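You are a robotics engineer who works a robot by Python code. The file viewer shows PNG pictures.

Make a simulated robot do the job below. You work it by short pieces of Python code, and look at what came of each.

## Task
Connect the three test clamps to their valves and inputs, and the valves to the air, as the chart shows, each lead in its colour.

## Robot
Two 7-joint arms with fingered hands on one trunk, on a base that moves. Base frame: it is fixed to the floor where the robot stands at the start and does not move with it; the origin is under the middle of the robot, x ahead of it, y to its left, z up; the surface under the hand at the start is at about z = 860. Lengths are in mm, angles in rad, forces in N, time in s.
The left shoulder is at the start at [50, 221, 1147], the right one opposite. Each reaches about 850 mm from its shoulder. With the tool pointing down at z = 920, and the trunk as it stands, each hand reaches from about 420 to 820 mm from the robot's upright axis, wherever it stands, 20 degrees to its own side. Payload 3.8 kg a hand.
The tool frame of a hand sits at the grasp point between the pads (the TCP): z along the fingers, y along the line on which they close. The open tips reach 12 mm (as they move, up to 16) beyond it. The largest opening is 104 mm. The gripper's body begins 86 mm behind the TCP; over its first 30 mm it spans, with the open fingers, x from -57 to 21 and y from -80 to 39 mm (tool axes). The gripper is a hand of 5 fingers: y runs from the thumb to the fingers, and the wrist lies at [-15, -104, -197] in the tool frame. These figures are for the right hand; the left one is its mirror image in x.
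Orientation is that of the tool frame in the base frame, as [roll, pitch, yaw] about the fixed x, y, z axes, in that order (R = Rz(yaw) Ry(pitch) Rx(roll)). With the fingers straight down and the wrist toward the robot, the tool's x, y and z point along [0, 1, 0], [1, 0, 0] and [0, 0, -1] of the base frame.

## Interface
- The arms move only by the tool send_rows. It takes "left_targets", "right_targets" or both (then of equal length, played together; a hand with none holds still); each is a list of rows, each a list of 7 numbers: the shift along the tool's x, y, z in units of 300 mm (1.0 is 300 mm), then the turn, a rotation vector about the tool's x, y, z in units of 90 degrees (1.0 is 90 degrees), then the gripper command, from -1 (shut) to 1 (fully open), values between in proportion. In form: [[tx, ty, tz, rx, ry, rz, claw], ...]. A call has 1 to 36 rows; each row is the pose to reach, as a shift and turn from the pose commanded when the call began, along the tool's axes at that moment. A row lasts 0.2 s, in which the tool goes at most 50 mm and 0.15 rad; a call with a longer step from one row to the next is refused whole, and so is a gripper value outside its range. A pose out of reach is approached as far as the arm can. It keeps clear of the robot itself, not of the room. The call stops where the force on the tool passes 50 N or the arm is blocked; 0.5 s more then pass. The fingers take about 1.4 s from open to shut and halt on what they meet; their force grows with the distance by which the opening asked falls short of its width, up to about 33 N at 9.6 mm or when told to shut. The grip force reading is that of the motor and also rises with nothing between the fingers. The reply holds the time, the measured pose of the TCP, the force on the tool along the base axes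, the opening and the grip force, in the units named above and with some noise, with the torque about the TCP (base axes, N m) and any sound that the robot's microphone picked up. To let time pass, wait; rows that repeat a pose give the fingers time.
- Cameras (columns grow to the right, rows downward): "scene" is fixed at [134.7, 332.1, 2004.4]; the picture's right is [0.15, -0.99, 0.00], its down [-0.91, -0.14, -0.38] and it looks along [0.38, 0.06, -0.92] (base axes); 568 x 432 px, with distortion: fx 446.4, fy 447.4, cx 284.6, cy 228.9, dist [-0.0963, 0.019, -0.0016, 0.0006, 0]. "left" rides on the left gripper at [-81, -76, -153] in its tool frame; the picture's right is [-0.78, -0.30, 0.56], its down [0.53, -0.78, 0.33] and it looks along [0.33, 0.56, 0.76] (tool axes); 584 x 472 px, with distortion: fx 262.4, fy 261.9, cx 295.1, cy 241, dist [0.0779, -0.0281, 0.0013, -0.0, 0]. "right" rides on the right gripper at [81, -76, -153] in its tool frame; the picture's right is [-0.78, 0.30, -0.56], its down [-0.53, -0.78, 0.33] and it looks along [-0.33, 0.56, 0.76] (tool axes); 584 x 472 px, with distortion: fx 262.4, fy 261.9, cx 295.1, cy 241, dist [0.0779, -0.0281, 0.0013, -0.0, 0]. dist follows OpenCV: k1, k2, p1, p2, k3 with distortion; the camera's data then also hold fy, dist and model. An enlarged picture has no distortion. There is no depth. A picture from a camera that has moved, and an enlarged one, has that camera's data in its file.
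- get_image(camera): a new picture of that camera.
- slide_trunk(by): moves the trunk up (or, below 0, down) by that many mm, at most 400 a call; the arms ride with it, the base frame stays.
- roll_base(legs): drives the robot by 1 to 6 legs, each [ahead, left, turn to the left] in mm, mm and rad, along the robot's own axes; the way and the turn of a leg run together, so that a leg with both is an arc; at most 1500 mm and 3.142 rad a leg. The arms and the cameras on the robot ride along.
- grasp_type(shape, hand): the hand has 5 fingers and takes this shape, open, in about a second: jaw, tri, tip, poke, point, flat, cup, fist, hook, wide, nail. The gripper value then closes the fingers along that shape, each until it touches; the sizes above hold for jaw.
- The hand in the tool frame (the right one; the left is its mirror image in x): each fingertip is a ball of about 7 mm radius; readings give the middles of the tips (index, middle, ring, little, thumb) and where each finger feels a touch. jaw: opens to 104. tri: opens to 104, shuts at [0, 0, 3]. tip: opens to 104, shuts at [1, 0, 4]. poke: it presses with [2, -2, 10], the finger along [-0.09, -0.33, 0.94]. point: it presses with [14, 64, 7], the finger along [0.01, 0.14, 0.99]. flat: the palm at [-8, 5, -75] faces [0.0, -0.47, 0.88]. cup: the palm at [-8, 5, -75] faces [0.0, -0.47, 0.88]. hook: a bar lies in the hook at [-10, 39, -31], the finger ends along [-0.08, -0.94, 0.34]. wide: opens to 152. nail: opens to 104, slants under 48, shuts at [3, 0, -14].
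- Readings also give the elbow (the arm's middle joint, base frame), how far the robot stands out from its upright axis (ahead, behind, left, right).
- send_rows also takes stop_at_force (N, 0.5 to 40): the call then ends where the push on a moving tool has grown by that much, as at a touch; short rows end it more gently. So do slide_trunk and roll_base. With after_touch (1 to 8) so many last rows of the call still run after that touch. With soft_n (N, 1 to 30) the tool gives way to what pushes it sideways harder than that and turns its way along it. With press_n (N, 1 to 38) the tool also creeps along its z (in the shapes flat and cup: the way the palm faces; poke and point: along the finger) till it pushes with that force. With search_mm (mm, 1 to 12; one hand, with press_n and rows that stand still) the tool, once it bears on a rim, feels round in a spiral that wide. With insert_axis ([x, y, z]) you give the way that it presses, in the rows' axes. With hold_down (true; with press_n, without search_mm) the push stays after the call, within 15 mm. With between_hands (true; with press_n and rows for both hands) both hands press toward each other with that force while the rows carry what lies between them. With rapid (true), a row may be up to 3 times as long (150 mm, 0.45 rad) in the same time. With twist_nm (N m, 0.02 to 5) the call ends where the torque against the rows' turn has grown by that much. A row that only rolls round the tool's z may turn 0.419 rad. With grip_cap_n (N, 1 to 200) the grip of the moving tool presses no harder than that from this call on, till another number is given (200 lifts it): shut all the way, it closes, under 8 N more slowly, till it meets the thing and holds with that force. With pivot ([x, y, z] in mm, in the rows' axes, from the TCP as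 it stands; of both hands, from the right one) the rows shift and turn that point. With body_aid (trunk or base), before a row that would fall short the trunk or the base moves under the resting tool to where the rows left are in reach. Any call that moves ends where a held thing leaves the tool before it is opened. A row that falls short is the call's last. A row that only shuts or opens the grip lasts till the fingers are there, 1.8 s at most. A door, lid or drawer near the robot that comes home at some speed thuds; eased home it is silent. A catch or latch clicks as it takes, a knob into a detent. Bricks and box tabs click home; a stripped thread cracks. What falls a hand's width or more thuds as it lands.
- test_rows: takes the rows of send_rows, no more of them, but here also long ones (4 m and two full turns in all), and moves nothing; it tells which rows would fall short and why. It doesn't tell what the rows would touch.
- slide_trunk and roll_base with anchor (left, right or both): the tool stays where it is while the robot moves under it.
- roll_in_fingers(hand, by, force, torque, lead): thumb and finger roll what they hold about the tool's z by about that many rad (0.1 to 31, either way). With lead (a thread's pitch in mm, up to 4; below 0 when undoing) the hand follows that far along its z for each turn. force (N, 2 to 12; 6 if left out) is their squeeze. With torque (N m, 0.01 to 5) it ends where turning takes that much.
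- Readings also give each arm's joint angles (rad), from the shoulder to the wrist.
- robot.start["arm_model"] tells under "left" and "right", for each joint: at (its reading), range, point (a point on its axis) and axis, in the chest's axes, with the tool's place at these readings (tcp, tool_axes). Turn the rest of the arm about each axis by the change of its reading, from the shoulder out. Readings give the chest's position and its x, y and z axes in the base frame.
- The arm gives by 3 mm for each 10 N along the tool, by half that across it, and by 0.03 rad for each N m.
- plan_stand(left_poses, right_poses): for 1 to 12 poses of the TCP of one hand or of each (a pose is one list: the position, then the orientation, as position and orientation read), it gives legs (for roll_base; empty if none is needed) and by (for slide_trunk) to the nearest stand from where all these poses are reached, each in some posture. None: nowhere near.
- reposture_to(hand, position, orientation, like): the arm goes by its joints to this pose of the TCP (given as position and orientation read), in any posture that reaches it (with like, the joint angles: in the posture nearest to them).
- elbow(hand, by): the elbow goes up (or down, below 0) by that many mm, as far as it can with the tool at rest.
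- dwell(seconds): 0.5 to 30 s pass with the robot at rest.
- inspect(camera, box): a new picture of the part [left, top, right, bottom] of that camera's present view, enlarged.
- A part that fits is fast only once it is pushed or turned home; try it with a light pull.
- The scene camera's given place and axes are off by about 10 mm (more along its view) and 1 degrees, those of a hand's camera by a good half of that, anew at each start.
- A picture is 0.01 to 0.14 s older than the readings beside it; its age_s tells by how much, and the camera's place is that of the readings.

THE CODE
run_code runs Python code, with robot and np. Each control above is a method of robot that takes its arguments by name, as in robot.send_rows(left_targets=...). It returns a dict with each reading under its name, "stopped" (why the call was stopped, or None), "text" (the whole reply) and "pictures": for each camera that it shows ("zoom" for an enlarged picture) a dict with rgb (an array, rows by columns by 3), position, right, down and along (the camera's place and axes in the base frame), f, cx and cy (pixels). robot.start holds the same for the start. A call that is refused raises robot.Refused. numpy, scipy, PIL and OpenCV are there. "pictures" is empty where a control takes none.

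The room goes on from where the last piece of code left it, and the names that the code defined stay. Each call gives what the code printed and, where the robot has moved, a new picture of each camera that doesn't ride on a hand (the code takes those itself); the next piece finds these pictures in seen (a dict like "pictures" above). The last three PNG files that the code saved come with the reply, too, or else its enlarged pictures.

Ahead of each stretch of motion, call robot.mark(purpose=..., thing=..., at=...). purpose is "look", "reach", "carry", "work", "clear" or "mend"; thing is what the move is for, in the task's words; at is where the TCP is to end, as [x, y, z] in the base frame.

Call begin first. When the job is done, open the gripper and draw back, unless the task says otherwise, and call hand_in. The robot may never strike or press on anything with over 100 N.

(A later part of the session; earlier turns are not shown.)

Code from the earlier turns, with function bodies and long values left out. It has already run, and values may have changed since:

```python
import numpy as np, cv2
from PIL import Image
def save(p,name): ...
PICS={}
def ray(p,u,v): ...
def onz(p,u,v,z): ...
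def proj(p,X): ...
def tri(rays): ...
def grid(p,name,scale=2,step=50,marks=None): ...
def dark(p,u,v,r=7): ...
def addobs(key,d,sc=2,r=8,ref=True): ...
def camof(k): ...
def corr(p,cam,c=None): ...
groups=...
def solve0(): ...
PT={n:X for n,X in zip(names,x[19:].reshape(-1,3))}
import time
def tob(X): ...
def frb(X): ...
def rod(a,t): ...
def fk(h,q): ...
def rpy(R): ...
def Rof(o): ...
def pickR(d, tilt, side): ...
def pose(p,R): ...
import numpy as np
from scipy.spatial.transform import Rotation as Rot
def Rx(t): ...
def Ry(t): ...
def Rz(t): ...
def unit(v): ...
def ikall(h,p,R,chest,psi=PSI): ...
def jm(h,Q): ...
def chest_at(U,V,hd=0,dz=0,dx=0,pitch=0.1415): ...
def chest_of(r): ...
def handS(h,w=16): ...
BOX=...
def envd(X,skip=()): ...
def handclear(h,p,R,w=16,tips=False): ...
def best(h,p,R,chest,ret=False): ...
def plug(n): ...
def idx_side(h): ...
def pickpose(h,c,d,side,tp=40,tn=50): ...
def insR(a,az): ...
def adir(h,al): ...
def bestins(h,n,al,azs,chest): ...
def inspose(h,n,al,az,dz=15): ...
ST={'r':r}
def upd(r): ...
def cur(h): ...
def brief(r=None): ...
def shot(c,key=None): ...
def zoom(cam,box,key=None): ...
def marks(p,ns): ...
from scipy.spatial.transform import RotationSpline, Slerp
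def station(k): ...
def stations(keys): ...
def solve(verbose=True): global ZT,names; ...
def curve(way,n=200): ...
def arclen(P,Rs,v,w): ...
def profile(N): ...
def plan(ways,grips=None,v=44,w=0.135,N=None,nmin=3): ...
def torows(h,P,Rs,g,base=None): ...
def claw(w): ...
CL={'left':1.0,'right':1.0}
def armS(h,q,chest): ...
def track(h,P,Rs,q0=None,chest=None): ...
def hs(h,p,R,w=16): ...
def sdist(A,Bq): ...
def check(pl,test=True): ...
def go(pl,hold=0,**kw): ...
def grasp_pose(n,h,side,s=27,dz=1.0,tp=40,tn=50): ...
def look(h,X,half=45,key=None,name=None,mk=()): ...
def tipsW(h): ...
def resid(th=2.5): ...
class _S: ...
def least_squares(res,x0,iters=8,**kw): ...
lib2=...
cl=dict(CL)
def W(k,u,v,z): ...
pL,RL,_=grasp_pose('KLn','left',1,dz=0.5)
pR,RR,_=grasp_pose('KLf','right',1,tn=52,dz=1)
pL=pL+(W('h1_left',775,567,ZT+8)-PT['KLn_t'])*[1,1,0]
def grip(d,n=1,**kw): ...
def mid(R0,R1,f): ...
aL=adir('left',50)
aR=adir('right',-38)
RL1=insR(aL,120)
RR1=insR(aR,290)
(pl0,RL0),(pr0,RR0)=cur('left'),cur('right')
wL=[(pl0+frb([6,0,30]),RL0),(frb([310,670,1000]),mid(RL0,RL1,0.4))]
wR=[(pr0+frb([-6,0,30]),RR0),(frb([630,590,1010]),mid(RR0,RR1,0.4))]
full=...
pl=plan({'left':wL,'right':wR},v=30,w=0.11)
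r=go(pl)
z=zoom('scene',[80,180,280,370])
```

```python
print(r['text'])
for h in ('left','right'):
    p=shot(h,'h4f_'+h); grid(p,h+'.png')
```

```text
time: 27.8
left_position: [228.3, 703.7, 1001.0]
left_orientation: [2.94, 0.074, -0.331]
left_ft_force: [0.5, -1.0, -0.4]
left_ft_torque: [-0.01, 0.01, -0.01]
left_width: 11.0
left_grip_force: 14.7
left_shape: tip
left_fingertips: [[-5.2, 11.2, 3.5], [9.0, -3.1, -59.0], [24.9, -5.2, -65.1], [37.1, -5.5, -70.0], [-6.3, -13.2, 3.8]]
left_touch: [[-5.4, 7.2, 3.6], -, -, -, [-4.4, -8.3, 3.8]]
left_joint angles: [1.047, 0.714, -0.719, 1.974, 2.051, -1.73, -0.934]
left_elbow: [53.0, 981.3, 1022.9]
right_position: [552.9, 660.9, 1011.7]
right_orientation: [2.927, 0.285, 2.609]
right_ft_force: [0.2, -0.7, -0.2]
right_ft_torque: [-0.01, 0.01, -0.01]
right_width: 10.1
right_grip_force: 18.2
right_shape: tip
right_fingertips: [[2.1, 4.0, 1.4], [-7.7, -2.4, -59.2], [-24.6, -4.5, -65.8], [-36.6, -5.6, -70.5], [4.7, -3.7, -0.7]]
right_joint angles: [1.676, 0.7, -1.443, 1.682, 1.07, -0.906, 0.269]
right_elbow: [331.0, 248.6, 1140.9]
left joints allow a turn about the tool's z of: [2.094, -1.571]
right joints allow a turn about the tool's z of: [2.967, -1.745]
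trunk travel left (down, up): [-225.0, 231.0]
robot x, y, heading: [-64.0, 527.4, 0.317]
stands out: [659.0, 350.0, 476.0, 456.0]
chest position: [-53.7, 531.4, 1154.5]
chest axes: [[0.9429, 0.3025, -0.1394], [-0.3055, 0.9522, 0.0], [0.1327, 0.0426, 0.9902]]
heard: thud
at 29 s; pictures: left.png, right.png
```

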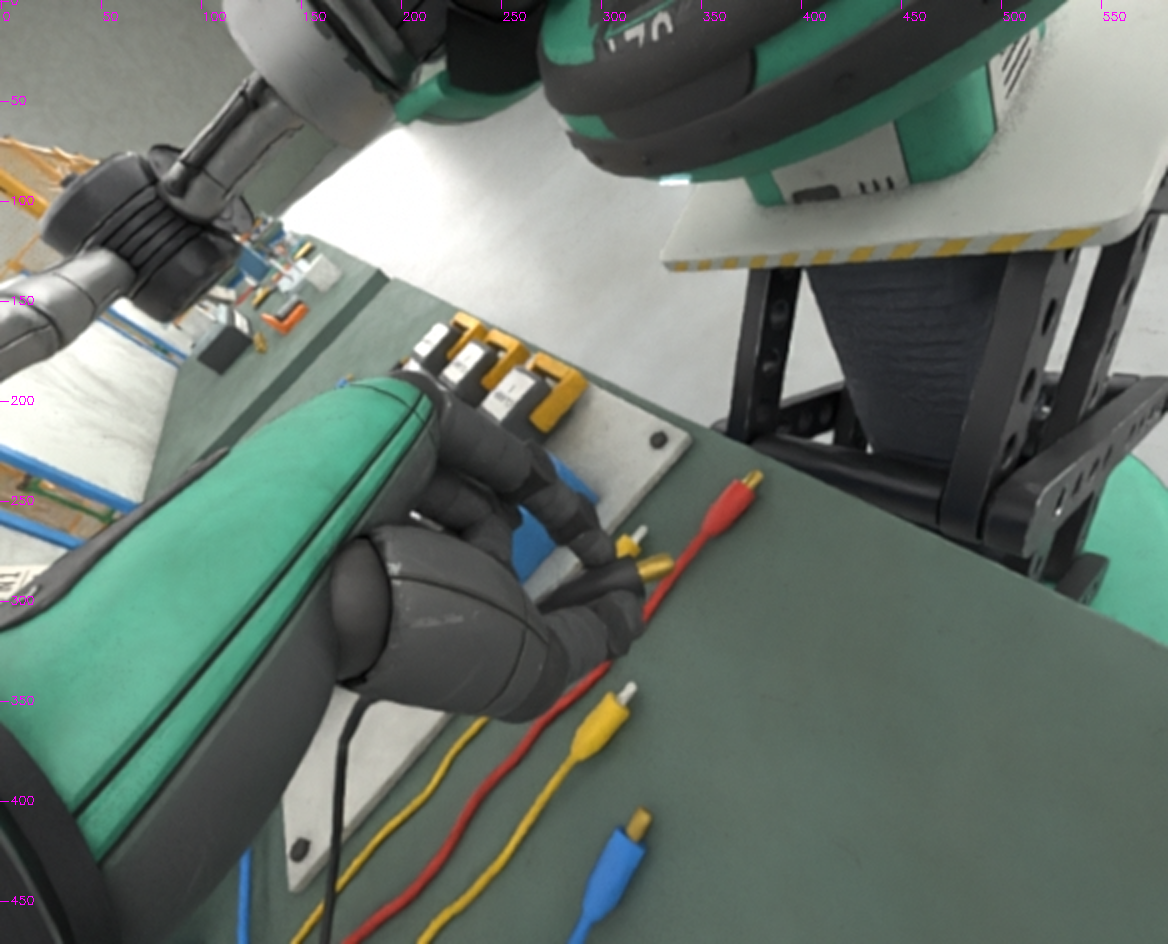

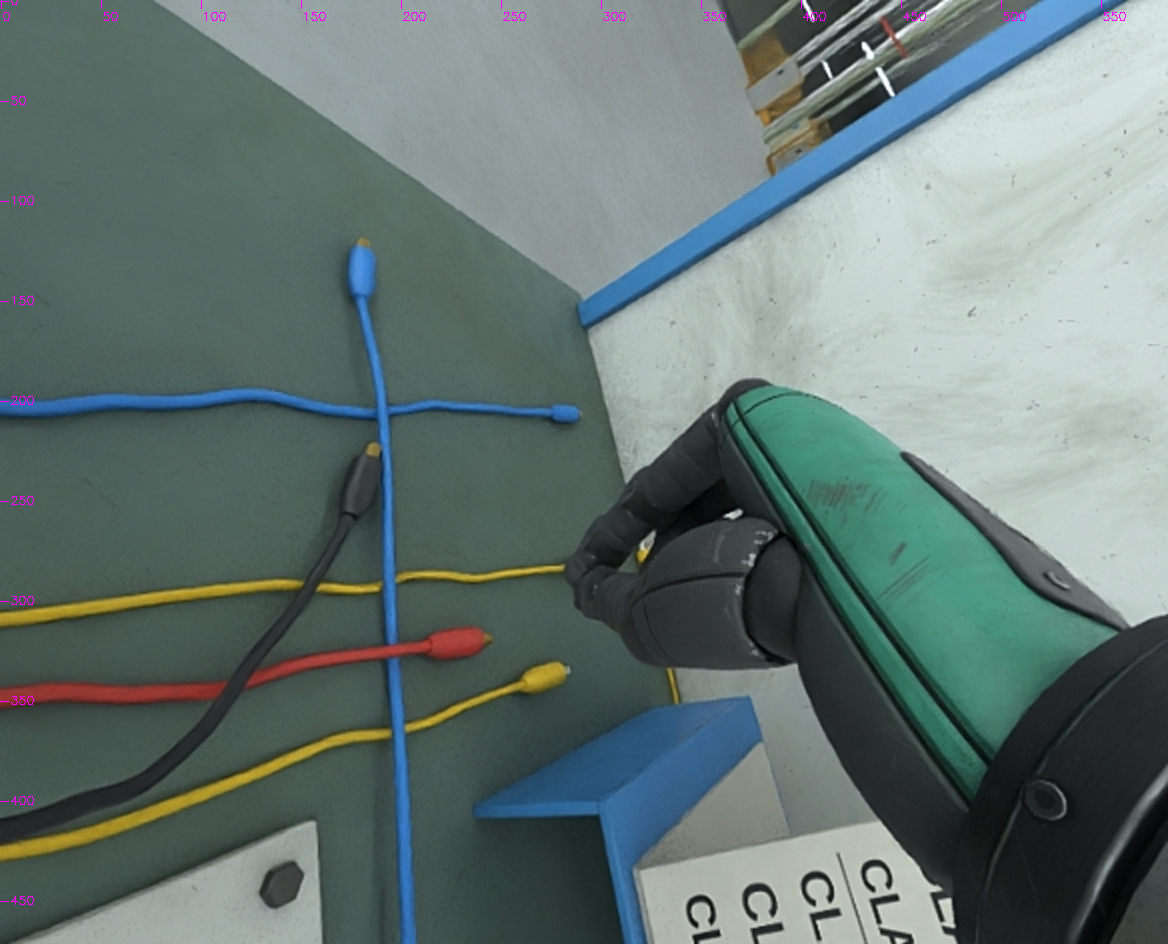

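```python
lib3=r'''
from scipy.ndimage import map_coordinates, gaussian_filter
def prof(kind):
    rp=2.5 if kind=='Y' else 4.0
    return [(1.5,rp),(13.3,rp),None,(13.5,8),(39,8),(50,4.4)]
def silh(q,T,a,kind,n=1):
    """silhouette sample points and image normals of plug with tip T, pointing along a"""
    o=q['position']; pts=[];nrm=[];tag=[]
    v=unit((T-a*25)-o); e=unit(np.cross(a,v)); f=unit(np.cross(e,a))
    rp=2.5 if kind=='Y' else 4.0
    s=np.r_[np.linspace(2,12.5,10),np.linspace(14.5,38,16),np.linspace(40,49,6)]
    r=np.r_[[rp]*10,[8]*16,np.interp(s[26:],[39,50],[8,4.4])]
    P=[T-np.outer(s,a)+sg*np.outer(r,e) for sg in (1,-1)]; N=[np.tile(sg*e,(len(s),1)) for sg in (1,-1)]
    # outer arcs of tip face and of the body's front face
    sgn=1 if a@v<0 else -1
    ph=np.linspace(-0.8,0.8,5); far=f*np.sign(f@v)*sgn
    P.append(T+(rp-1)*(np.outer(np.cos(ph),far)+np.outer(np.sin(ph),e))); N.append(np.tile(a,(5,1)))
    ph=np.array([-1.25,-1.0,-0.75,0.75,1.0,1.25])
    P.append(T-a*13.4+8*(np.outer(np.cos(ph),far)+np.outer(np.sin(ph),e))); N.append(np.tile(a,(6,1)))
    P=np.concatenate(P);N=np.concatenate(N); uv=proj(q,P); d=proj(q,P+0.2*N)-uv
    w=np.r_[[1.5]*10,[1]*22,[1.5]*10,[1]*22,[2]*5,[1.5]*6]
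    return uv,d/np.linalg.norm(d,axis=1)[:,None],w
def drawplug(p,T,a,kind,name,extra=(),scale=2):
    q=corr(p,p['cam']); im=cv2.resize(np.ascontiguousarray(p['rgb']),None,fx=scale,fy=scale,interpolation=cv2.INTER_CUBIC)
    for u,v in silh(q,T,a,kind)[0]: cv2.circle(im,(int(round((u+.5)*scale-.5)),int(round((v+.5)*scale-.5))),1,(255,0,255),-1)
    if len(extra):
        for u,v in marks(p,list(extra)):
            if abs(u)<5000 and abs(v)<5000: cv2.drawMarker(im,(int(round((u+.5)*scale-.5)),int(round((v+.5)*scale-.5))),(0,255,255),cv2.MARKER_CROSS,9,1)
    if name: Image.fromarray(im).save(name)
    return im
def fitplug(pics,T0,a0,kind,prior,sig=(3,3,4,.2,.2),seed=0,iters=14,n=260):
    """cross-entropy edge fit. params: shift of the pinch point (3), tilt (2). prior(T,a)->residual list"""
    rng=np.random.default_rng(seed); a0=unit(a0); e1=unit(np.cross(a0,[0.3,0.5,0.8])); e2=np.cross(a0,e1); Q=[corr(p,p['cam']) for p in pics]
    def mk(x): a=unit(a0+e1*x[3]+e2*x[4]); return T0-a0*25+e1*x[0]+e2*x[1]+a0*x[2]+a*25,a
    def grads(sg):
        G=[]
        for p,q in zip(pics,Q):
            pxmm=p['f']/np.linalg.norm(T0-q['position']); s_=max(0.8,sg*pxmm)
            im=np.sqrt(p['rgb'].astype(float)+10)*8
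            G.append((np.stack([gaussian_filter(im[...,c],s_,order=(0,1)) for c in range(3)],2)*s_,np.stack([gaussian_filter(im[...,c],s_,order=(1,0)) for c in range(3)],2)*s_))
        return G
    def score(x,G):
        T,a=mk(x); s=0
        for q,(gx,gy) in zip(Q,G):
            uv,nn,w=silh(q,T,a,kind); ok=(uv[:,0]>1)&(uv[:,0]<gx.shape[1]-2)&(uv[:,1]>1)&(uv[:,1]<gx.shape[0]-2)
            uv=uv[ok];nn=nn[ok];w=w[ok]; i=uv.astype(int); f=uv-i
            def sm(g): return (g[i[:,1],i[:,0]]*(1-f[:,:1])+g[i[:,1],i[:,0]+1]*f[:,:1])*(1-f[:,1:])+(g[i[:,1]+1,i[:,0]]*(1-f[:,:1])+g[i[:,1]+1,i[:,0]+1]*f[:,:1])*f[:,1:]
            X,Y=sm(gx),sm(gy); gn=np.linalg.norm(X*nn[:,:1]+Y*nn[:,1:],axis=1); gt=np.linalg.norm(-X*nn[:,1:]+Y*nn[:,:1],axis=1)
            g=np.maximum(0,gn-1.5*gt); s+=(w*g/(g+4)).sum()
        return s-0.5*np.sum(np.square(prior(T,a)))
    mu=np.zeros(5); C=np.diag(np.square(sig)); sched=[1.2]*4+[0.6]*4+[0.25]*(iters-8); Gs={s:grads(s) for s in set(sched)}
    for sg in sched:
        X=rng.multivariate_normal(mu,C,n); S=np.array([score(x,Gs[sg]) for x in X]); E=X[np.argsort(-S)[:n//8]]
        C=0.3*C+0.7*np.cov(E.T)*1.2; mu=E.mean(0)
    T,a=mk(mu); return T,a,score(mu,Gs[0.25]),np.sqrt(np.diag(C))
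def holdprior(h,a_nom_tool,s_nom=27,sa=0.25):
    r=ST['r']; p,R=cur(h); tp=np.array(r[h+'_fingertips'])[[0,4]]@R.T+p; m=tp.mean(0); y=unit(tp[0]-tp[1]); an=R@a_nom_tool; an=unit(an-y*(an@y)); k=np.cross(an,y)
    def prior(T,a):
        s=(T-m)@a; c=T-a*s-m
        return [c@y/0.5,c@k/2.0,(a@y)/0.06,(a@k)/sa,(s-s_nom)/5]
    return m+an*s_nom,an,prior
def describe(h,T,a):
    p,R=cur(h); Tt=R.T@(T-p); at=R.T@a; tp=np.array(ST['r'][h+'_fingertips'])[[0,4]]; m=tp.mean(0); s=(Tt-m)@at
    print(h,'tip(tool)',Tt,'alpha %.1f'%np.degrees(np.arctan2(at[0]*idx_side(h),at[2])),'ay %.1f'%np.degrees(np.arcsin(at[1])),'pinch s %.1f'%s,'off',Tt-at*s-m,'tip(bench)',tob(T),'tilt %.1f'%np.degrees(np.arccos(-a[2])))
    return Tt,at
def tableprior(T,a): return [(T[2]-a[2]*25-ZT-8)/1.0,a[2]/0.06]
'''
open('lib3.py','w').write(lib3); exec(lib3); ZT=860.6
T0,a0,pr=holdprior('left',aL,25)
t0=time.time(); T,a,sc,sd=fitplug([PICS['h4_left']],T0,a0,'K',pr); print(time.time()-t0,sc,sd.round(3).tolist()); TtL,atL=describe('left',T,a)
drawplug(PICS['h4_left'],T,a,'K','a.png')
t=W('h4f_right',374,444,ZT+8); j=W('h4f_right',350,516,ZT+8); print(tob(t),tob(j))
z=look('right',(t+j)/2,50,'h4z'); zs=look('scene',(t+j)/2,45,'s11')
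T2,a2,sc,sd=fitplug([z,zs],t,t-j,'K',tableprior); print(tob(T2),tob(a2).round(2).tolist(),sc,sd)
drawplug(z,T2,a2,'K','b.png'); drawplug(zs,T2,a2,'K','c.png')
```

```text
1.542738914489746 34.424818855480055 [0.053, 0.311, 0.106, 0.003, 0.016]
left tip(tool) [-23.9   1.   19.5] alpha 54.0 ay 5.1 pinch s 24.1 off [ 1.2 -0.1  1.7] tip(bench) [287.  677.5 983.9] tilt 60.3
[652.7 701.6 868.6] [633.3 657.2 868.6]
[655.4 703.8 866. ] [0.33, 0.94, -0.08] 55.71673139718261 [0.3 0.3 0.3 0.  0. ]
at 29 s; pictures: a.png, b.png, c.png
```

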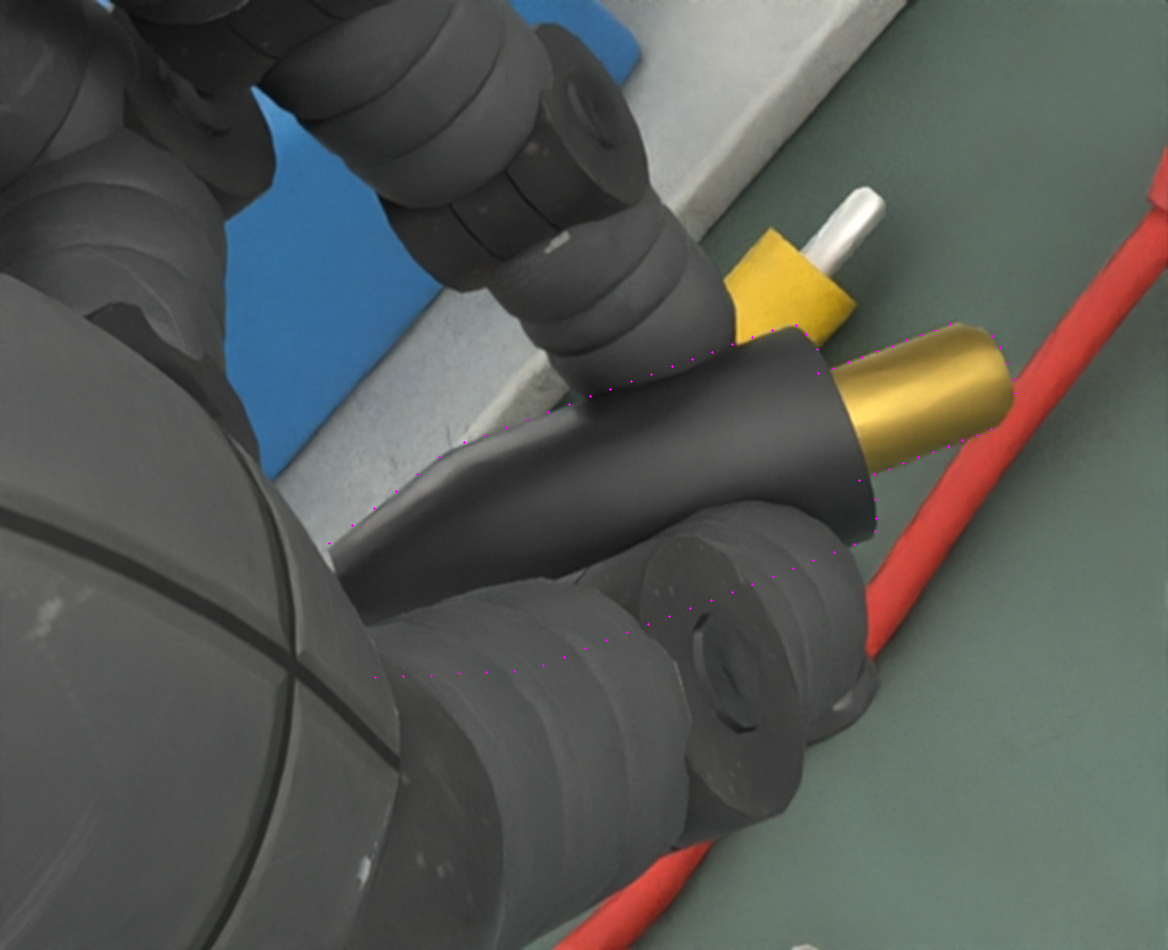

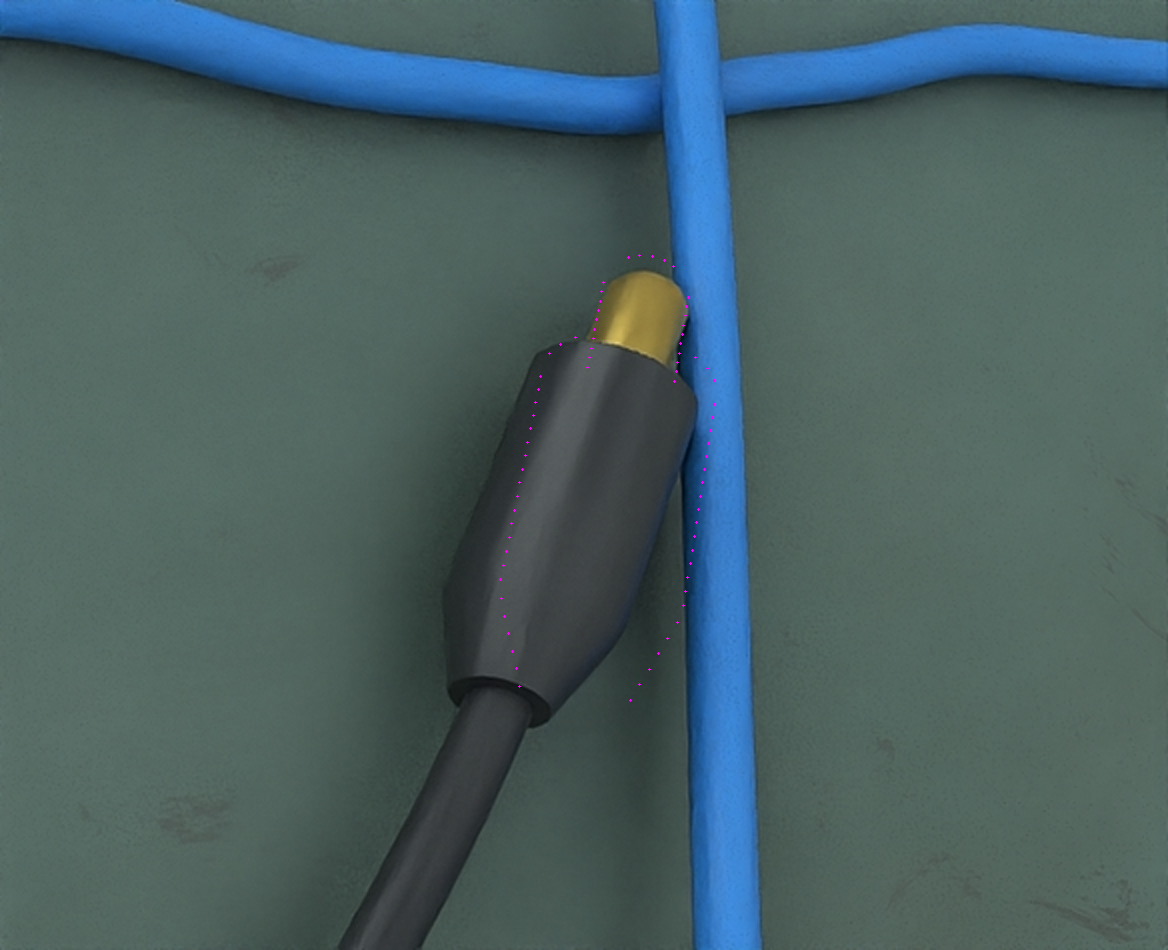

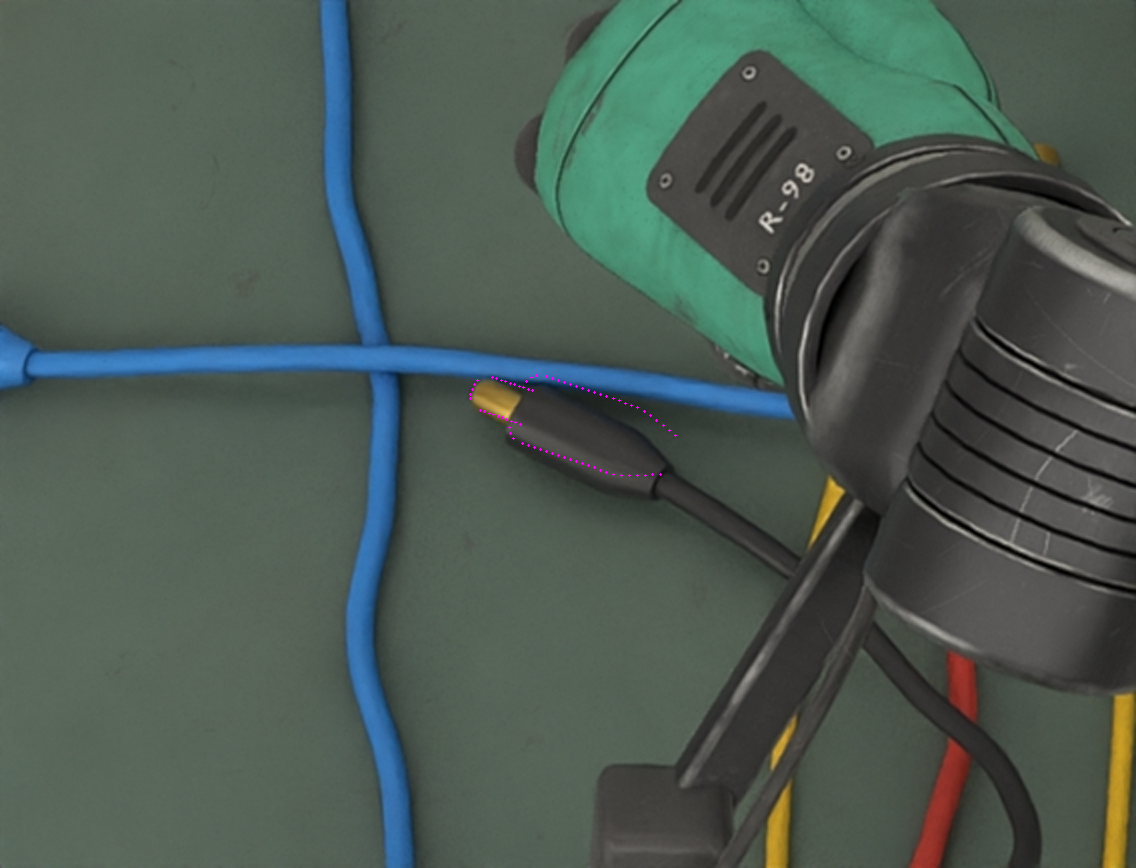

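```python
lib3=lib3.replace("cv2.circle(im,(int(round((u+.5)*scale-.5)),int(round((v+.5)*scale-.5))),1,(255,0,255),-1)","cv2.circle(im,(int(round((u+.5)*scale-.5)),int(round((v+.5)*scale-.5))),2,(255,0,255),-1)"); exec(lib3)
def brief(r=None):
    r=r or ST['r']
    print('t',r['time'],'stopped',r['stopped'],[l for l in r['text'].split('\n') if l.startswith('heard')],'chest',r['chest position'])
    for h in ('left','right'):
        print(' ',h,'bench',tob(r[h+'_position']),'F',r[h+'_ft_force'],'w',r[h+'_width'],'g',r[h+'_grip_force'],'q',np.round(r[h+'_joint angles'],2).tolist(),'\n     tips',r[h+'_fingertips'][0],r[h+'_fingertips'][4],'touch',[t for t in (r.get(h+'_touch') or []) if t is not None])
d=frb([np.cos(-0.1),np.sin(-0.1),0]); pR,RR,_=pickpose('right',frb([612,668,869]),d,1,tn=50)
pl=plan({'left':[(frb([190,725,975]),mid(cur('left')[1],RL,0.5))],'right':[(frb([625,640,975]),mid(cur('right')[1],RR,0.6)),(pR+[0,0,55],RR)]},{'right':claw(34)},v=25); check(pl)
```

```text
left N 8 clear 0 (99.0, 'table', [-0.0, 15.0, 3.0]) track (0.22, 0.2, 78) [1.04, 1.23, -0.91, 2.31, 2.28, -1.56, -0.82]
right N 8 clear 7 (70.3, 'table', [2.0, 35.54545454545455, -24.0]) track (0.08, 0.78, 87) [1.48, 0.5, -1.54, 1.7, 0.49, -0.83, -0.01]
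arm-arm 0 102
every row is in reach
left fingertips at the last pose, as now bent (base frame): [[92.0, 732.0, 975.0], [133.0, 749.0, 1024.0], [150.0, 749.0, 1023.0], [163.0, 748.0, 1024.0], [95.0, 756.0, 972.0]]
right fingertips at the last pose, as now bent (base frame): [[527.0, 743.0, 921.0], [492.0, 733.0, 965.0], [496.0, 730.0, 982.0], [499.0, 729.0, 995.0], [529.0, 738.0, 928.0]]
at 29 s; pictures: scene
```

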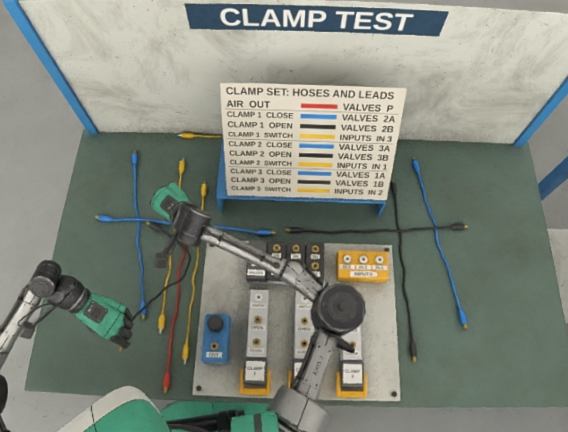

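```python
robot.mark(purpose='mend',thing='black lead',at=pR.round().tolist())
r=go(pl,grip_cap_n=9)
z=look('left',cur('left')[0],60,'h5_left'); T0,a0,pr=holdprior('left',atL,24); T,a,sc,sd=fitplug([z],T0,a0,'K',pr); TtL,atL=describe('left',T,a); drawplug(z,T,a,'K','a.png')
z=look('right',frb([612,668,885]),85,'h5_right','b.png'); zs=look('scene',frb([612,668,869]),45,'s12','c.png')
```

```text
time: 30.6
left_position: [160.9, 724.5, 985.8]
left_orientation: [2.956, 0.254, -0.238]
left_ft_force: [0.1, -0.6, -0.6]
left_ft_torque: [0.0, 0.02, -0.04]
left_width: 0.2
left_grip_force: 4.2
left_shape: tip
left_fingertips: [[-0.6, 6.5, 4.1], [8.8, -4.2, -46.7], [24.3, -7.2, -55.4], [36.9, -7.5, -62.3], [0.1, -7.2, 3.0]]
left_joint angles: [0.904, 0.915, -0.663, 2.162, 2.135, -1.7, -0.792]
left_elbow: [-8.8, 1006.7, 1025.5]
right_position: [543.7, 709.1, 974.2]
right_orientation: [2.996, 0.636, 2.888]
right_ft_force: [-0.3, 0.3, -0.2]
right_ft_torque: [0.01, 0.01, 0.05]
right_width: 30.2
right_grip_force: 0.1
right_shape: tip
right_fingertips: [[-0.4, 23.0, 4.4], [-8.8, -4.0, -46.7], [-24.9, -7.7, -55.0], [-35.9, -9.6, -61.5], [0.2, -23.9, 3.1]]
right_joint angles: [1.644, 0.565, -1.546, 1.682, 0.792, -0.846, 0.122]
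right_elbow: [340.5, 286.3, 1131.1]
left joints allow a turn about the tool's z of: [2.269, -0.873]
right joints allow a turn about the tool's z of: [2.618, -2.094]
trunk travel left (down, up): [-226.0, 230.0]
robot x, y, heading: [-64.0, 527.3, 0.317]
stands out: [660.0, 350.0, 518.0, 418.0]
chest position: [-52.9, 529.6, 1153.9]
chest axes: [[0.9427, 0.3027, -0.1401], [-0.3055, 0.9522, 0.0013], [0.1338, 0.0416, 0.9901]]
heard: thud
stopped in row 6 (left hand): the held thing left the tool; the commanded pose is now the measured one
left err [-60.1  18.2 -10.8] 0.16
right err [-19.4  28.  -48.3] 0.312
t 30.6 stopped stopped in row 6 (left hand): the held thing left the tool; the commanded pose is now the measured one ['heard: thud'] chest [-52.9, 529.6, 1153.9]
  left bench [247.5 699.7 985.8] F [0.1, -0.6, -0.6] w 0.2 g 4.2 q [0.9, 0.92, -0.66, 2.16, 2.13, -1.7, -0.79] 
     tips [-0.6, 6.5, 4.1] [0.1, -7.2, 3.0] touch []
  right bench [625.6 638.  974.2] F [-0.3, 0.3, -0.2] w 30.2 g 0.1 q [1.64, 0.56, -1.55, 1.68, 0.79, -0.85, 0.12] 
     tips [-0.4, 23.0, 4.4] [0.2, -23.9, 3.1] touch []
left tip(tool) [-23.8   1.   -4. ] alpha 103.8 ay 2.2 pinch s 24.7 off [ 0.4  0.4 -1.6] tip(bench) [226.7 707.2 995.7] tilt 118.6
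at 31 s; pictures: scene, a.png, b.png, c.png
```

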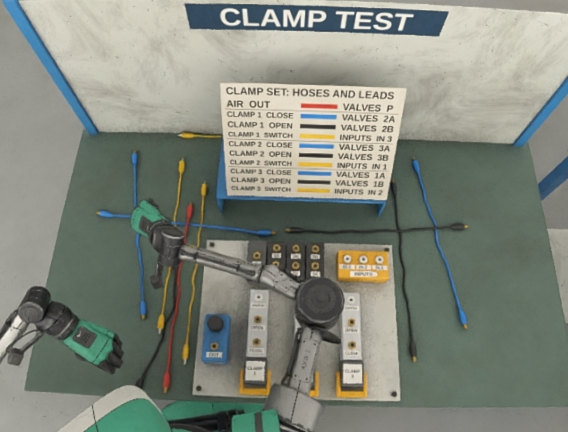

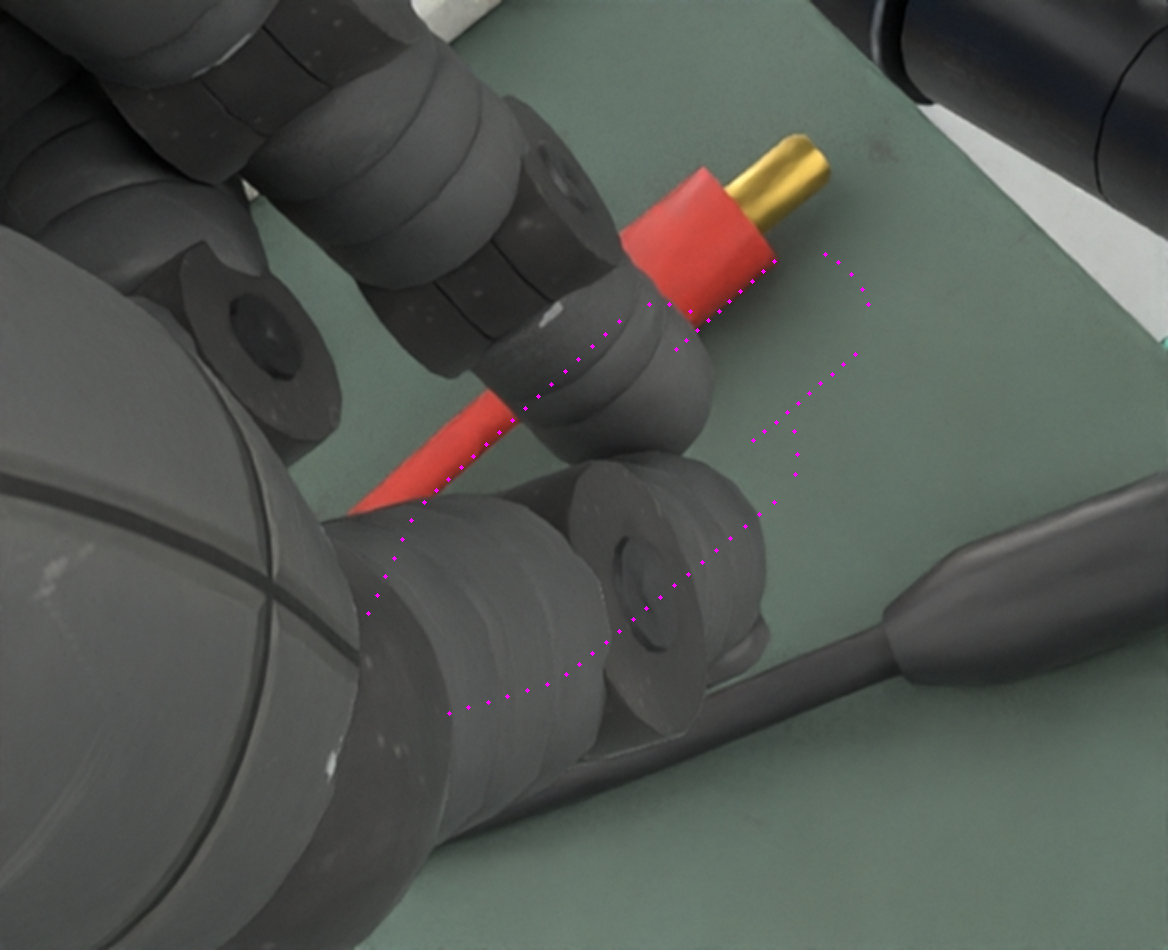

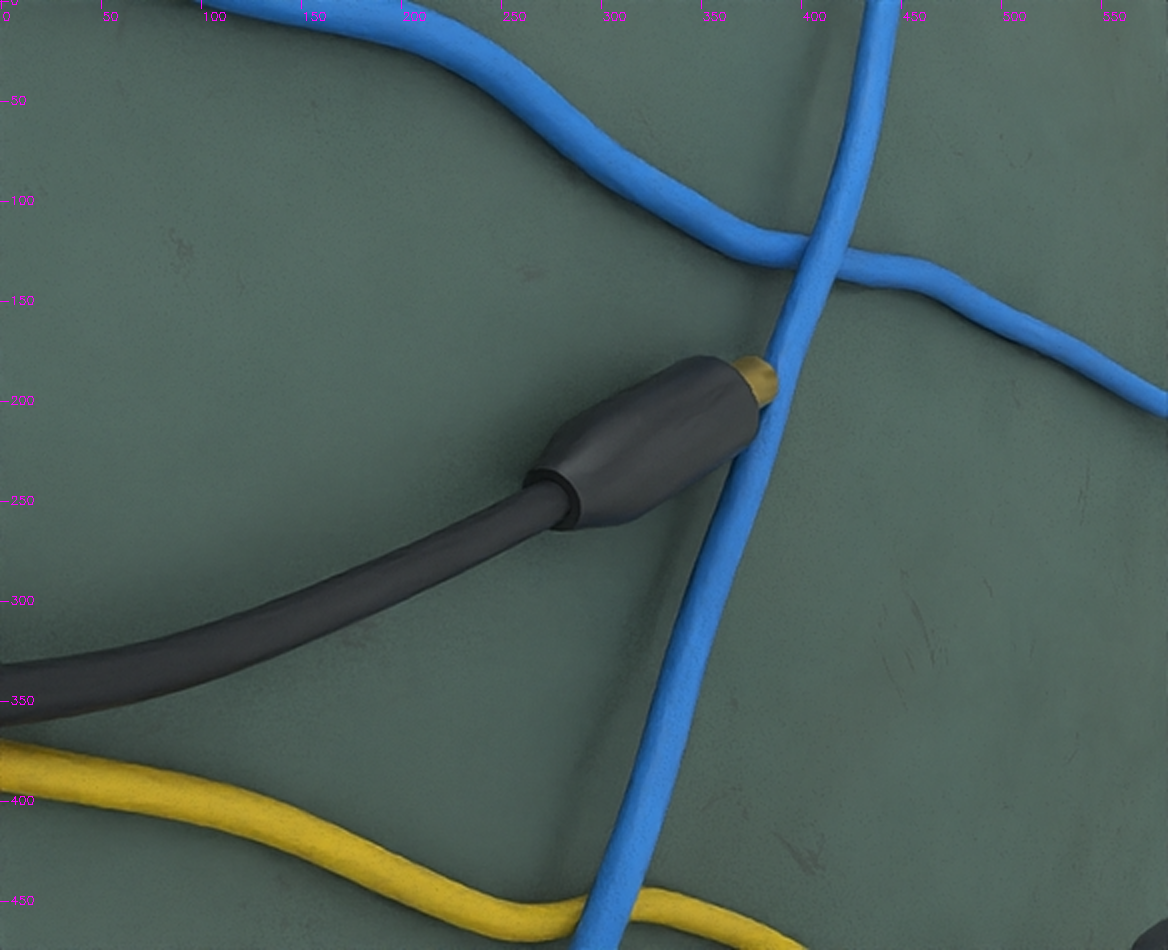

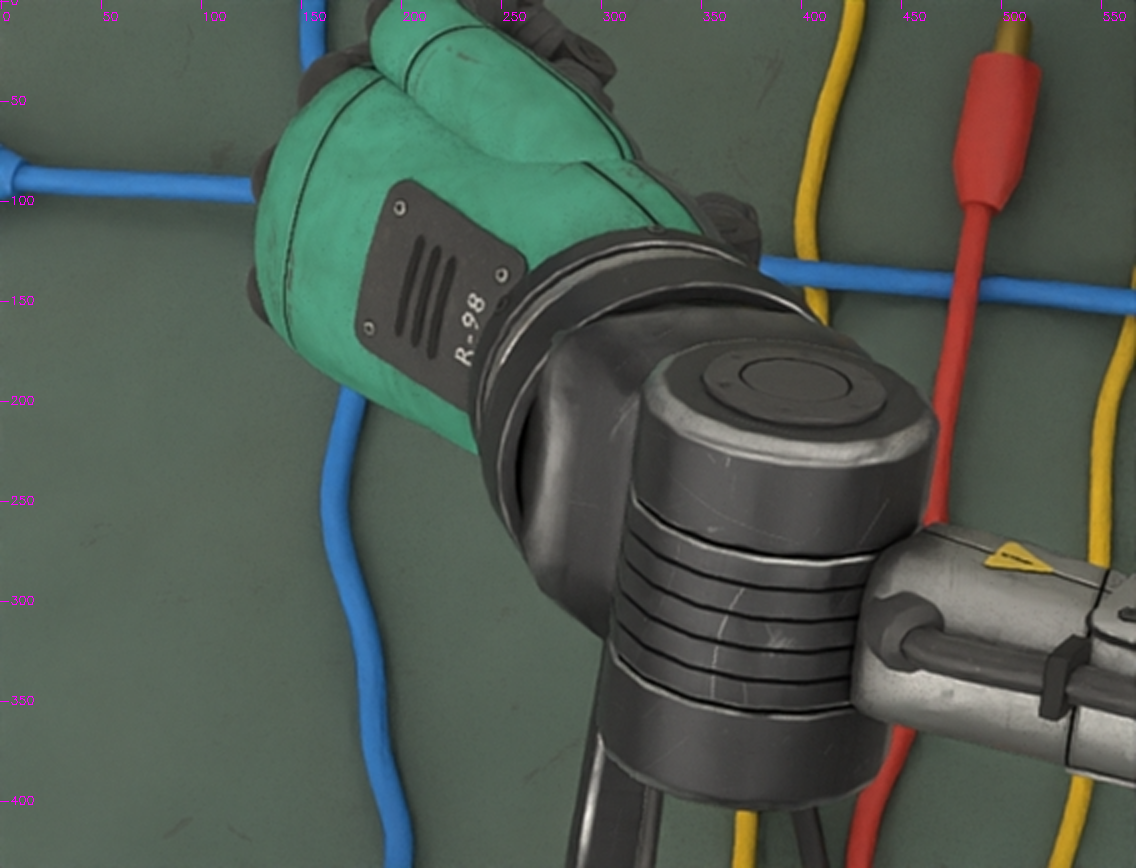

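```python
z=look('left',frb([205,670,869]),90,'h6_left','a.png')
z=zoom('scene',[90,290,230,410],'s13'); grid(z,'b.png')
p=shot('right','h6f_right'); grid(p,'c.png')
```

```text
at 31 s; pictures: a.png, b.png, c.png
```

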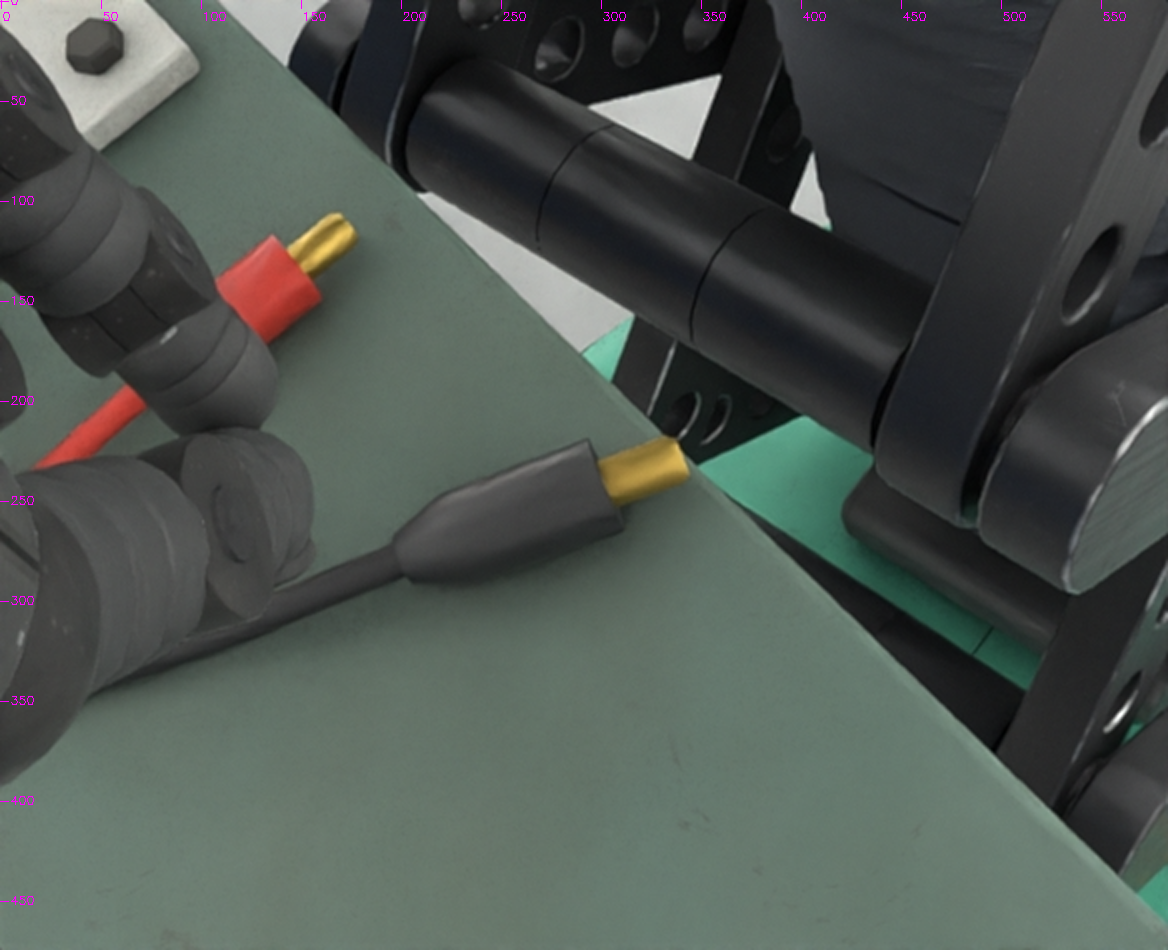

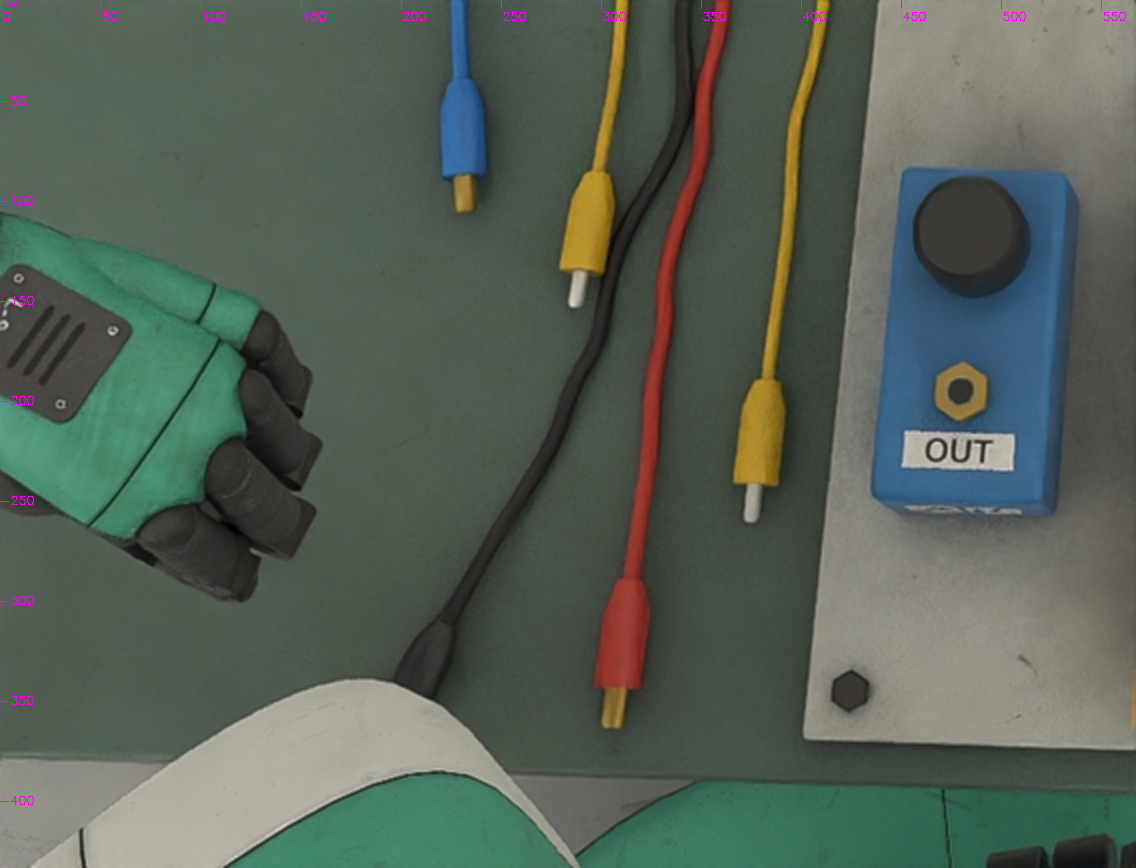

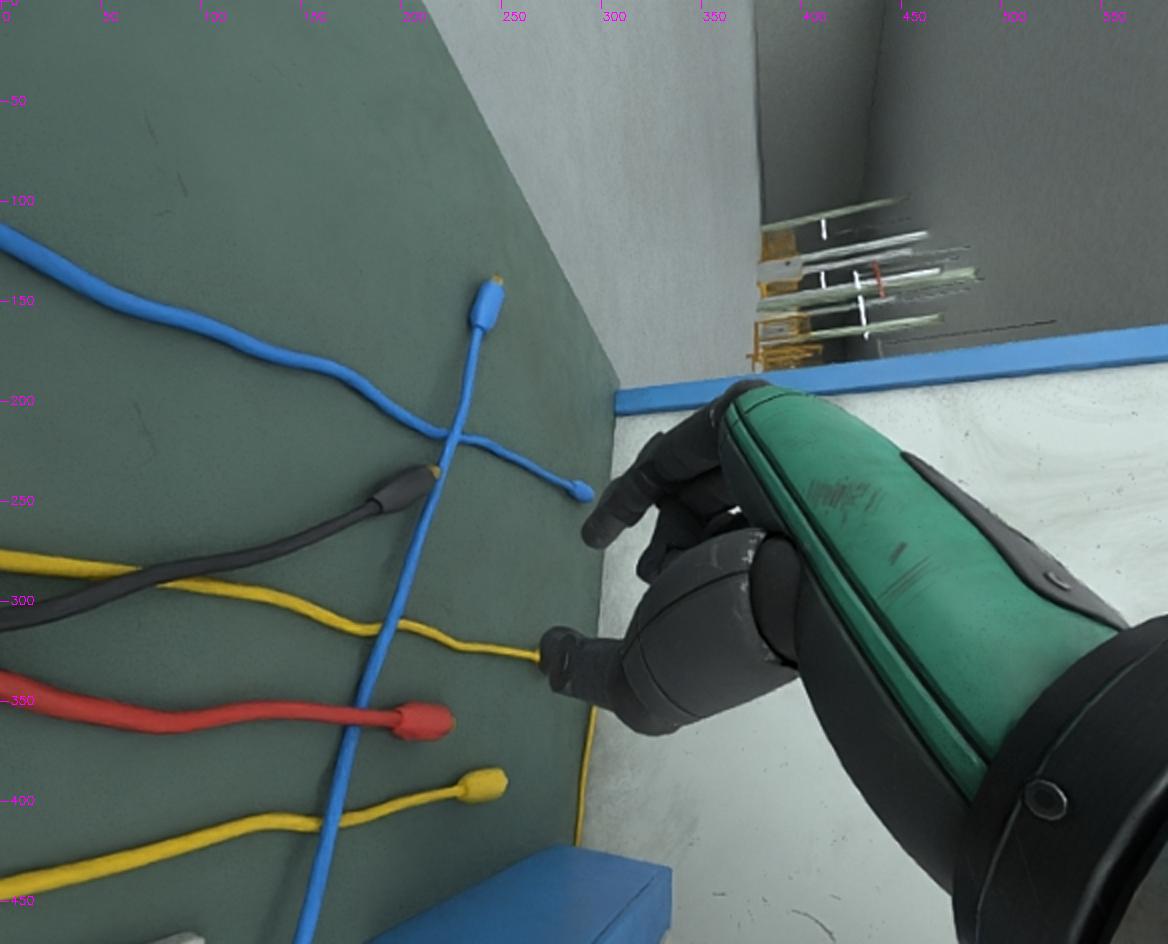

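```python
def tplug(k,t,j,z=None):
    z=ZT+8 if z is None else z
    T=W(k,*t,z); J=W(k,*j,z); print('plug',tob(T),tob(J),'len %.1f'%np.linalg.norm(T-J),'az %.0f'%np.degrees(np.arctan2(*tob(T-J)[[1,0]]))); return T,unit(T-J),J
def gpose(h,T,d,side,s=27,dz=0,tp=40,tn=50,roll=2.0):
    c=T-d*s; c[2]=ZT+8+dz; p,R,plus=pickpose(h,c,d,side,tp,tn)
    R=Rot.from_rotvec(-side*d*np.radians(roll)).as_matrix()@R
    return c-R@[0,-0.4,3.5],R
T,d,J=tplug('h6_left',(686,458),(401,561))
pL,RL=gpose('left',T,d,1); print(RL[2].round(3).tolist(),tob(pL))
pl=plan({'left':[(pL+[0,0,30],RL)]},{'left':claw(32)},v=30); check(pl)
```

```text
plug [191.2 676.7 868.6] [237.5 658.  868.6] len 49.9 az 158
[-0.642, -0.035, -0.766] [218.2 665.3 871.3]
left N 6 clear 5 (42.0, 'table', [45.0, 18.0, -52.0]) track (0.19, 0.33, 78) [1.24, 0.74, -1.36, 1.98, 2.09, -1.67, -0.63]
arm-arm 5 48
every row is in reach
left fingertips at the last pose, as now bent (base frame): [[129.0, 681.0, 899.0], [171.0, 680.0, 932.0], [189.0, 678.0, 929.0], [202.0, 676.0, 926.0], [134.0, 695.0, 900.0]]
at 31 s; pictures: scene
```

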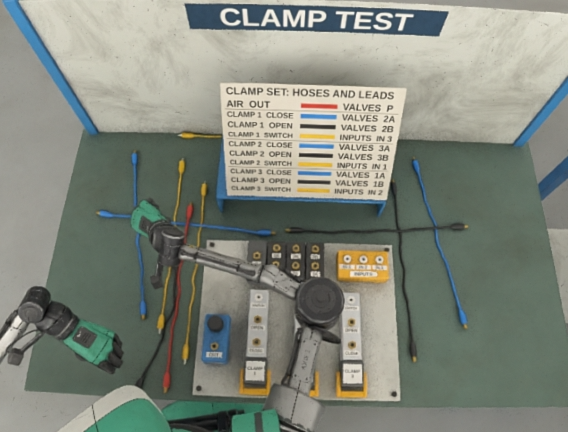

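```python
robot.mark(purpose='mend',thing='black lead',at=pL.round().tolist())
pl=plan({'left':[(pL+[0,0,35],RL),(pL+[0,0,12],RL),(pL,RL)]},{'left':claw(32)},v=22); check(pl,False)
r=go(pl)
z=look('left',cur('left')[0],60,'h7_left'); T1,a1,sc,sd=fitplug([z],T,d,'K',tableprior,sig=(2,2,2,.06,.06)); describe('left',T1,a1); drawplug(z,T1,a1,'K','a.png',tipsW('left')[[0,4]])
print(tipsW('left')[[0,4]])
```

```text
left N 10 clear 9 (12.0, 'table', [45.0, 18.0, -52.0]) track (0.22, 0.32, 81) [1.25, 0.73, -1.45, 1.94, 2.07, -1.61, -0.7]
arm-arm 6 48
left err [ 1.6 -0.8 -0.6] 0.007
t 33.1 stopped None [] chest [-54.2, 529.9, 1153.2]
  left bench [216.7 666.3 871.9] F [1.6, -0.7, 5.2] w 32.0 g 0.0 q [1.01, 0.68, -1.18, 1.94, 1.94, -1.77, -0.62] 
     tips [-1.3, 22.1, 4.7] [0.6, -23.3, 2.7] touch [[3.8, 23.5, 11.3]]
  right bench [624.8 639.7 975.3] F [0.3, 1.0, -0.9] w 30.8 g 0.1 q [1.65, 0.56, -1.55, 1.68, 0.79, -0.85, 0.12] 
     tips [-0.4, 23.0, 4.4] [-0.3, -24.5, 2.5] touch []
left tip(tool) [-18.9   1.3  20.6] alpha 49.1 ay 0.8 pinch s 25.1 off [0.4 1.6 0.5] tip(bench) [190.6 675.7 868.3] tilt 89.3
[[124.7 667.5 868.4]
 [139.4 710.5 870.3]]
at 33 s; pictures: scene, a.png
```

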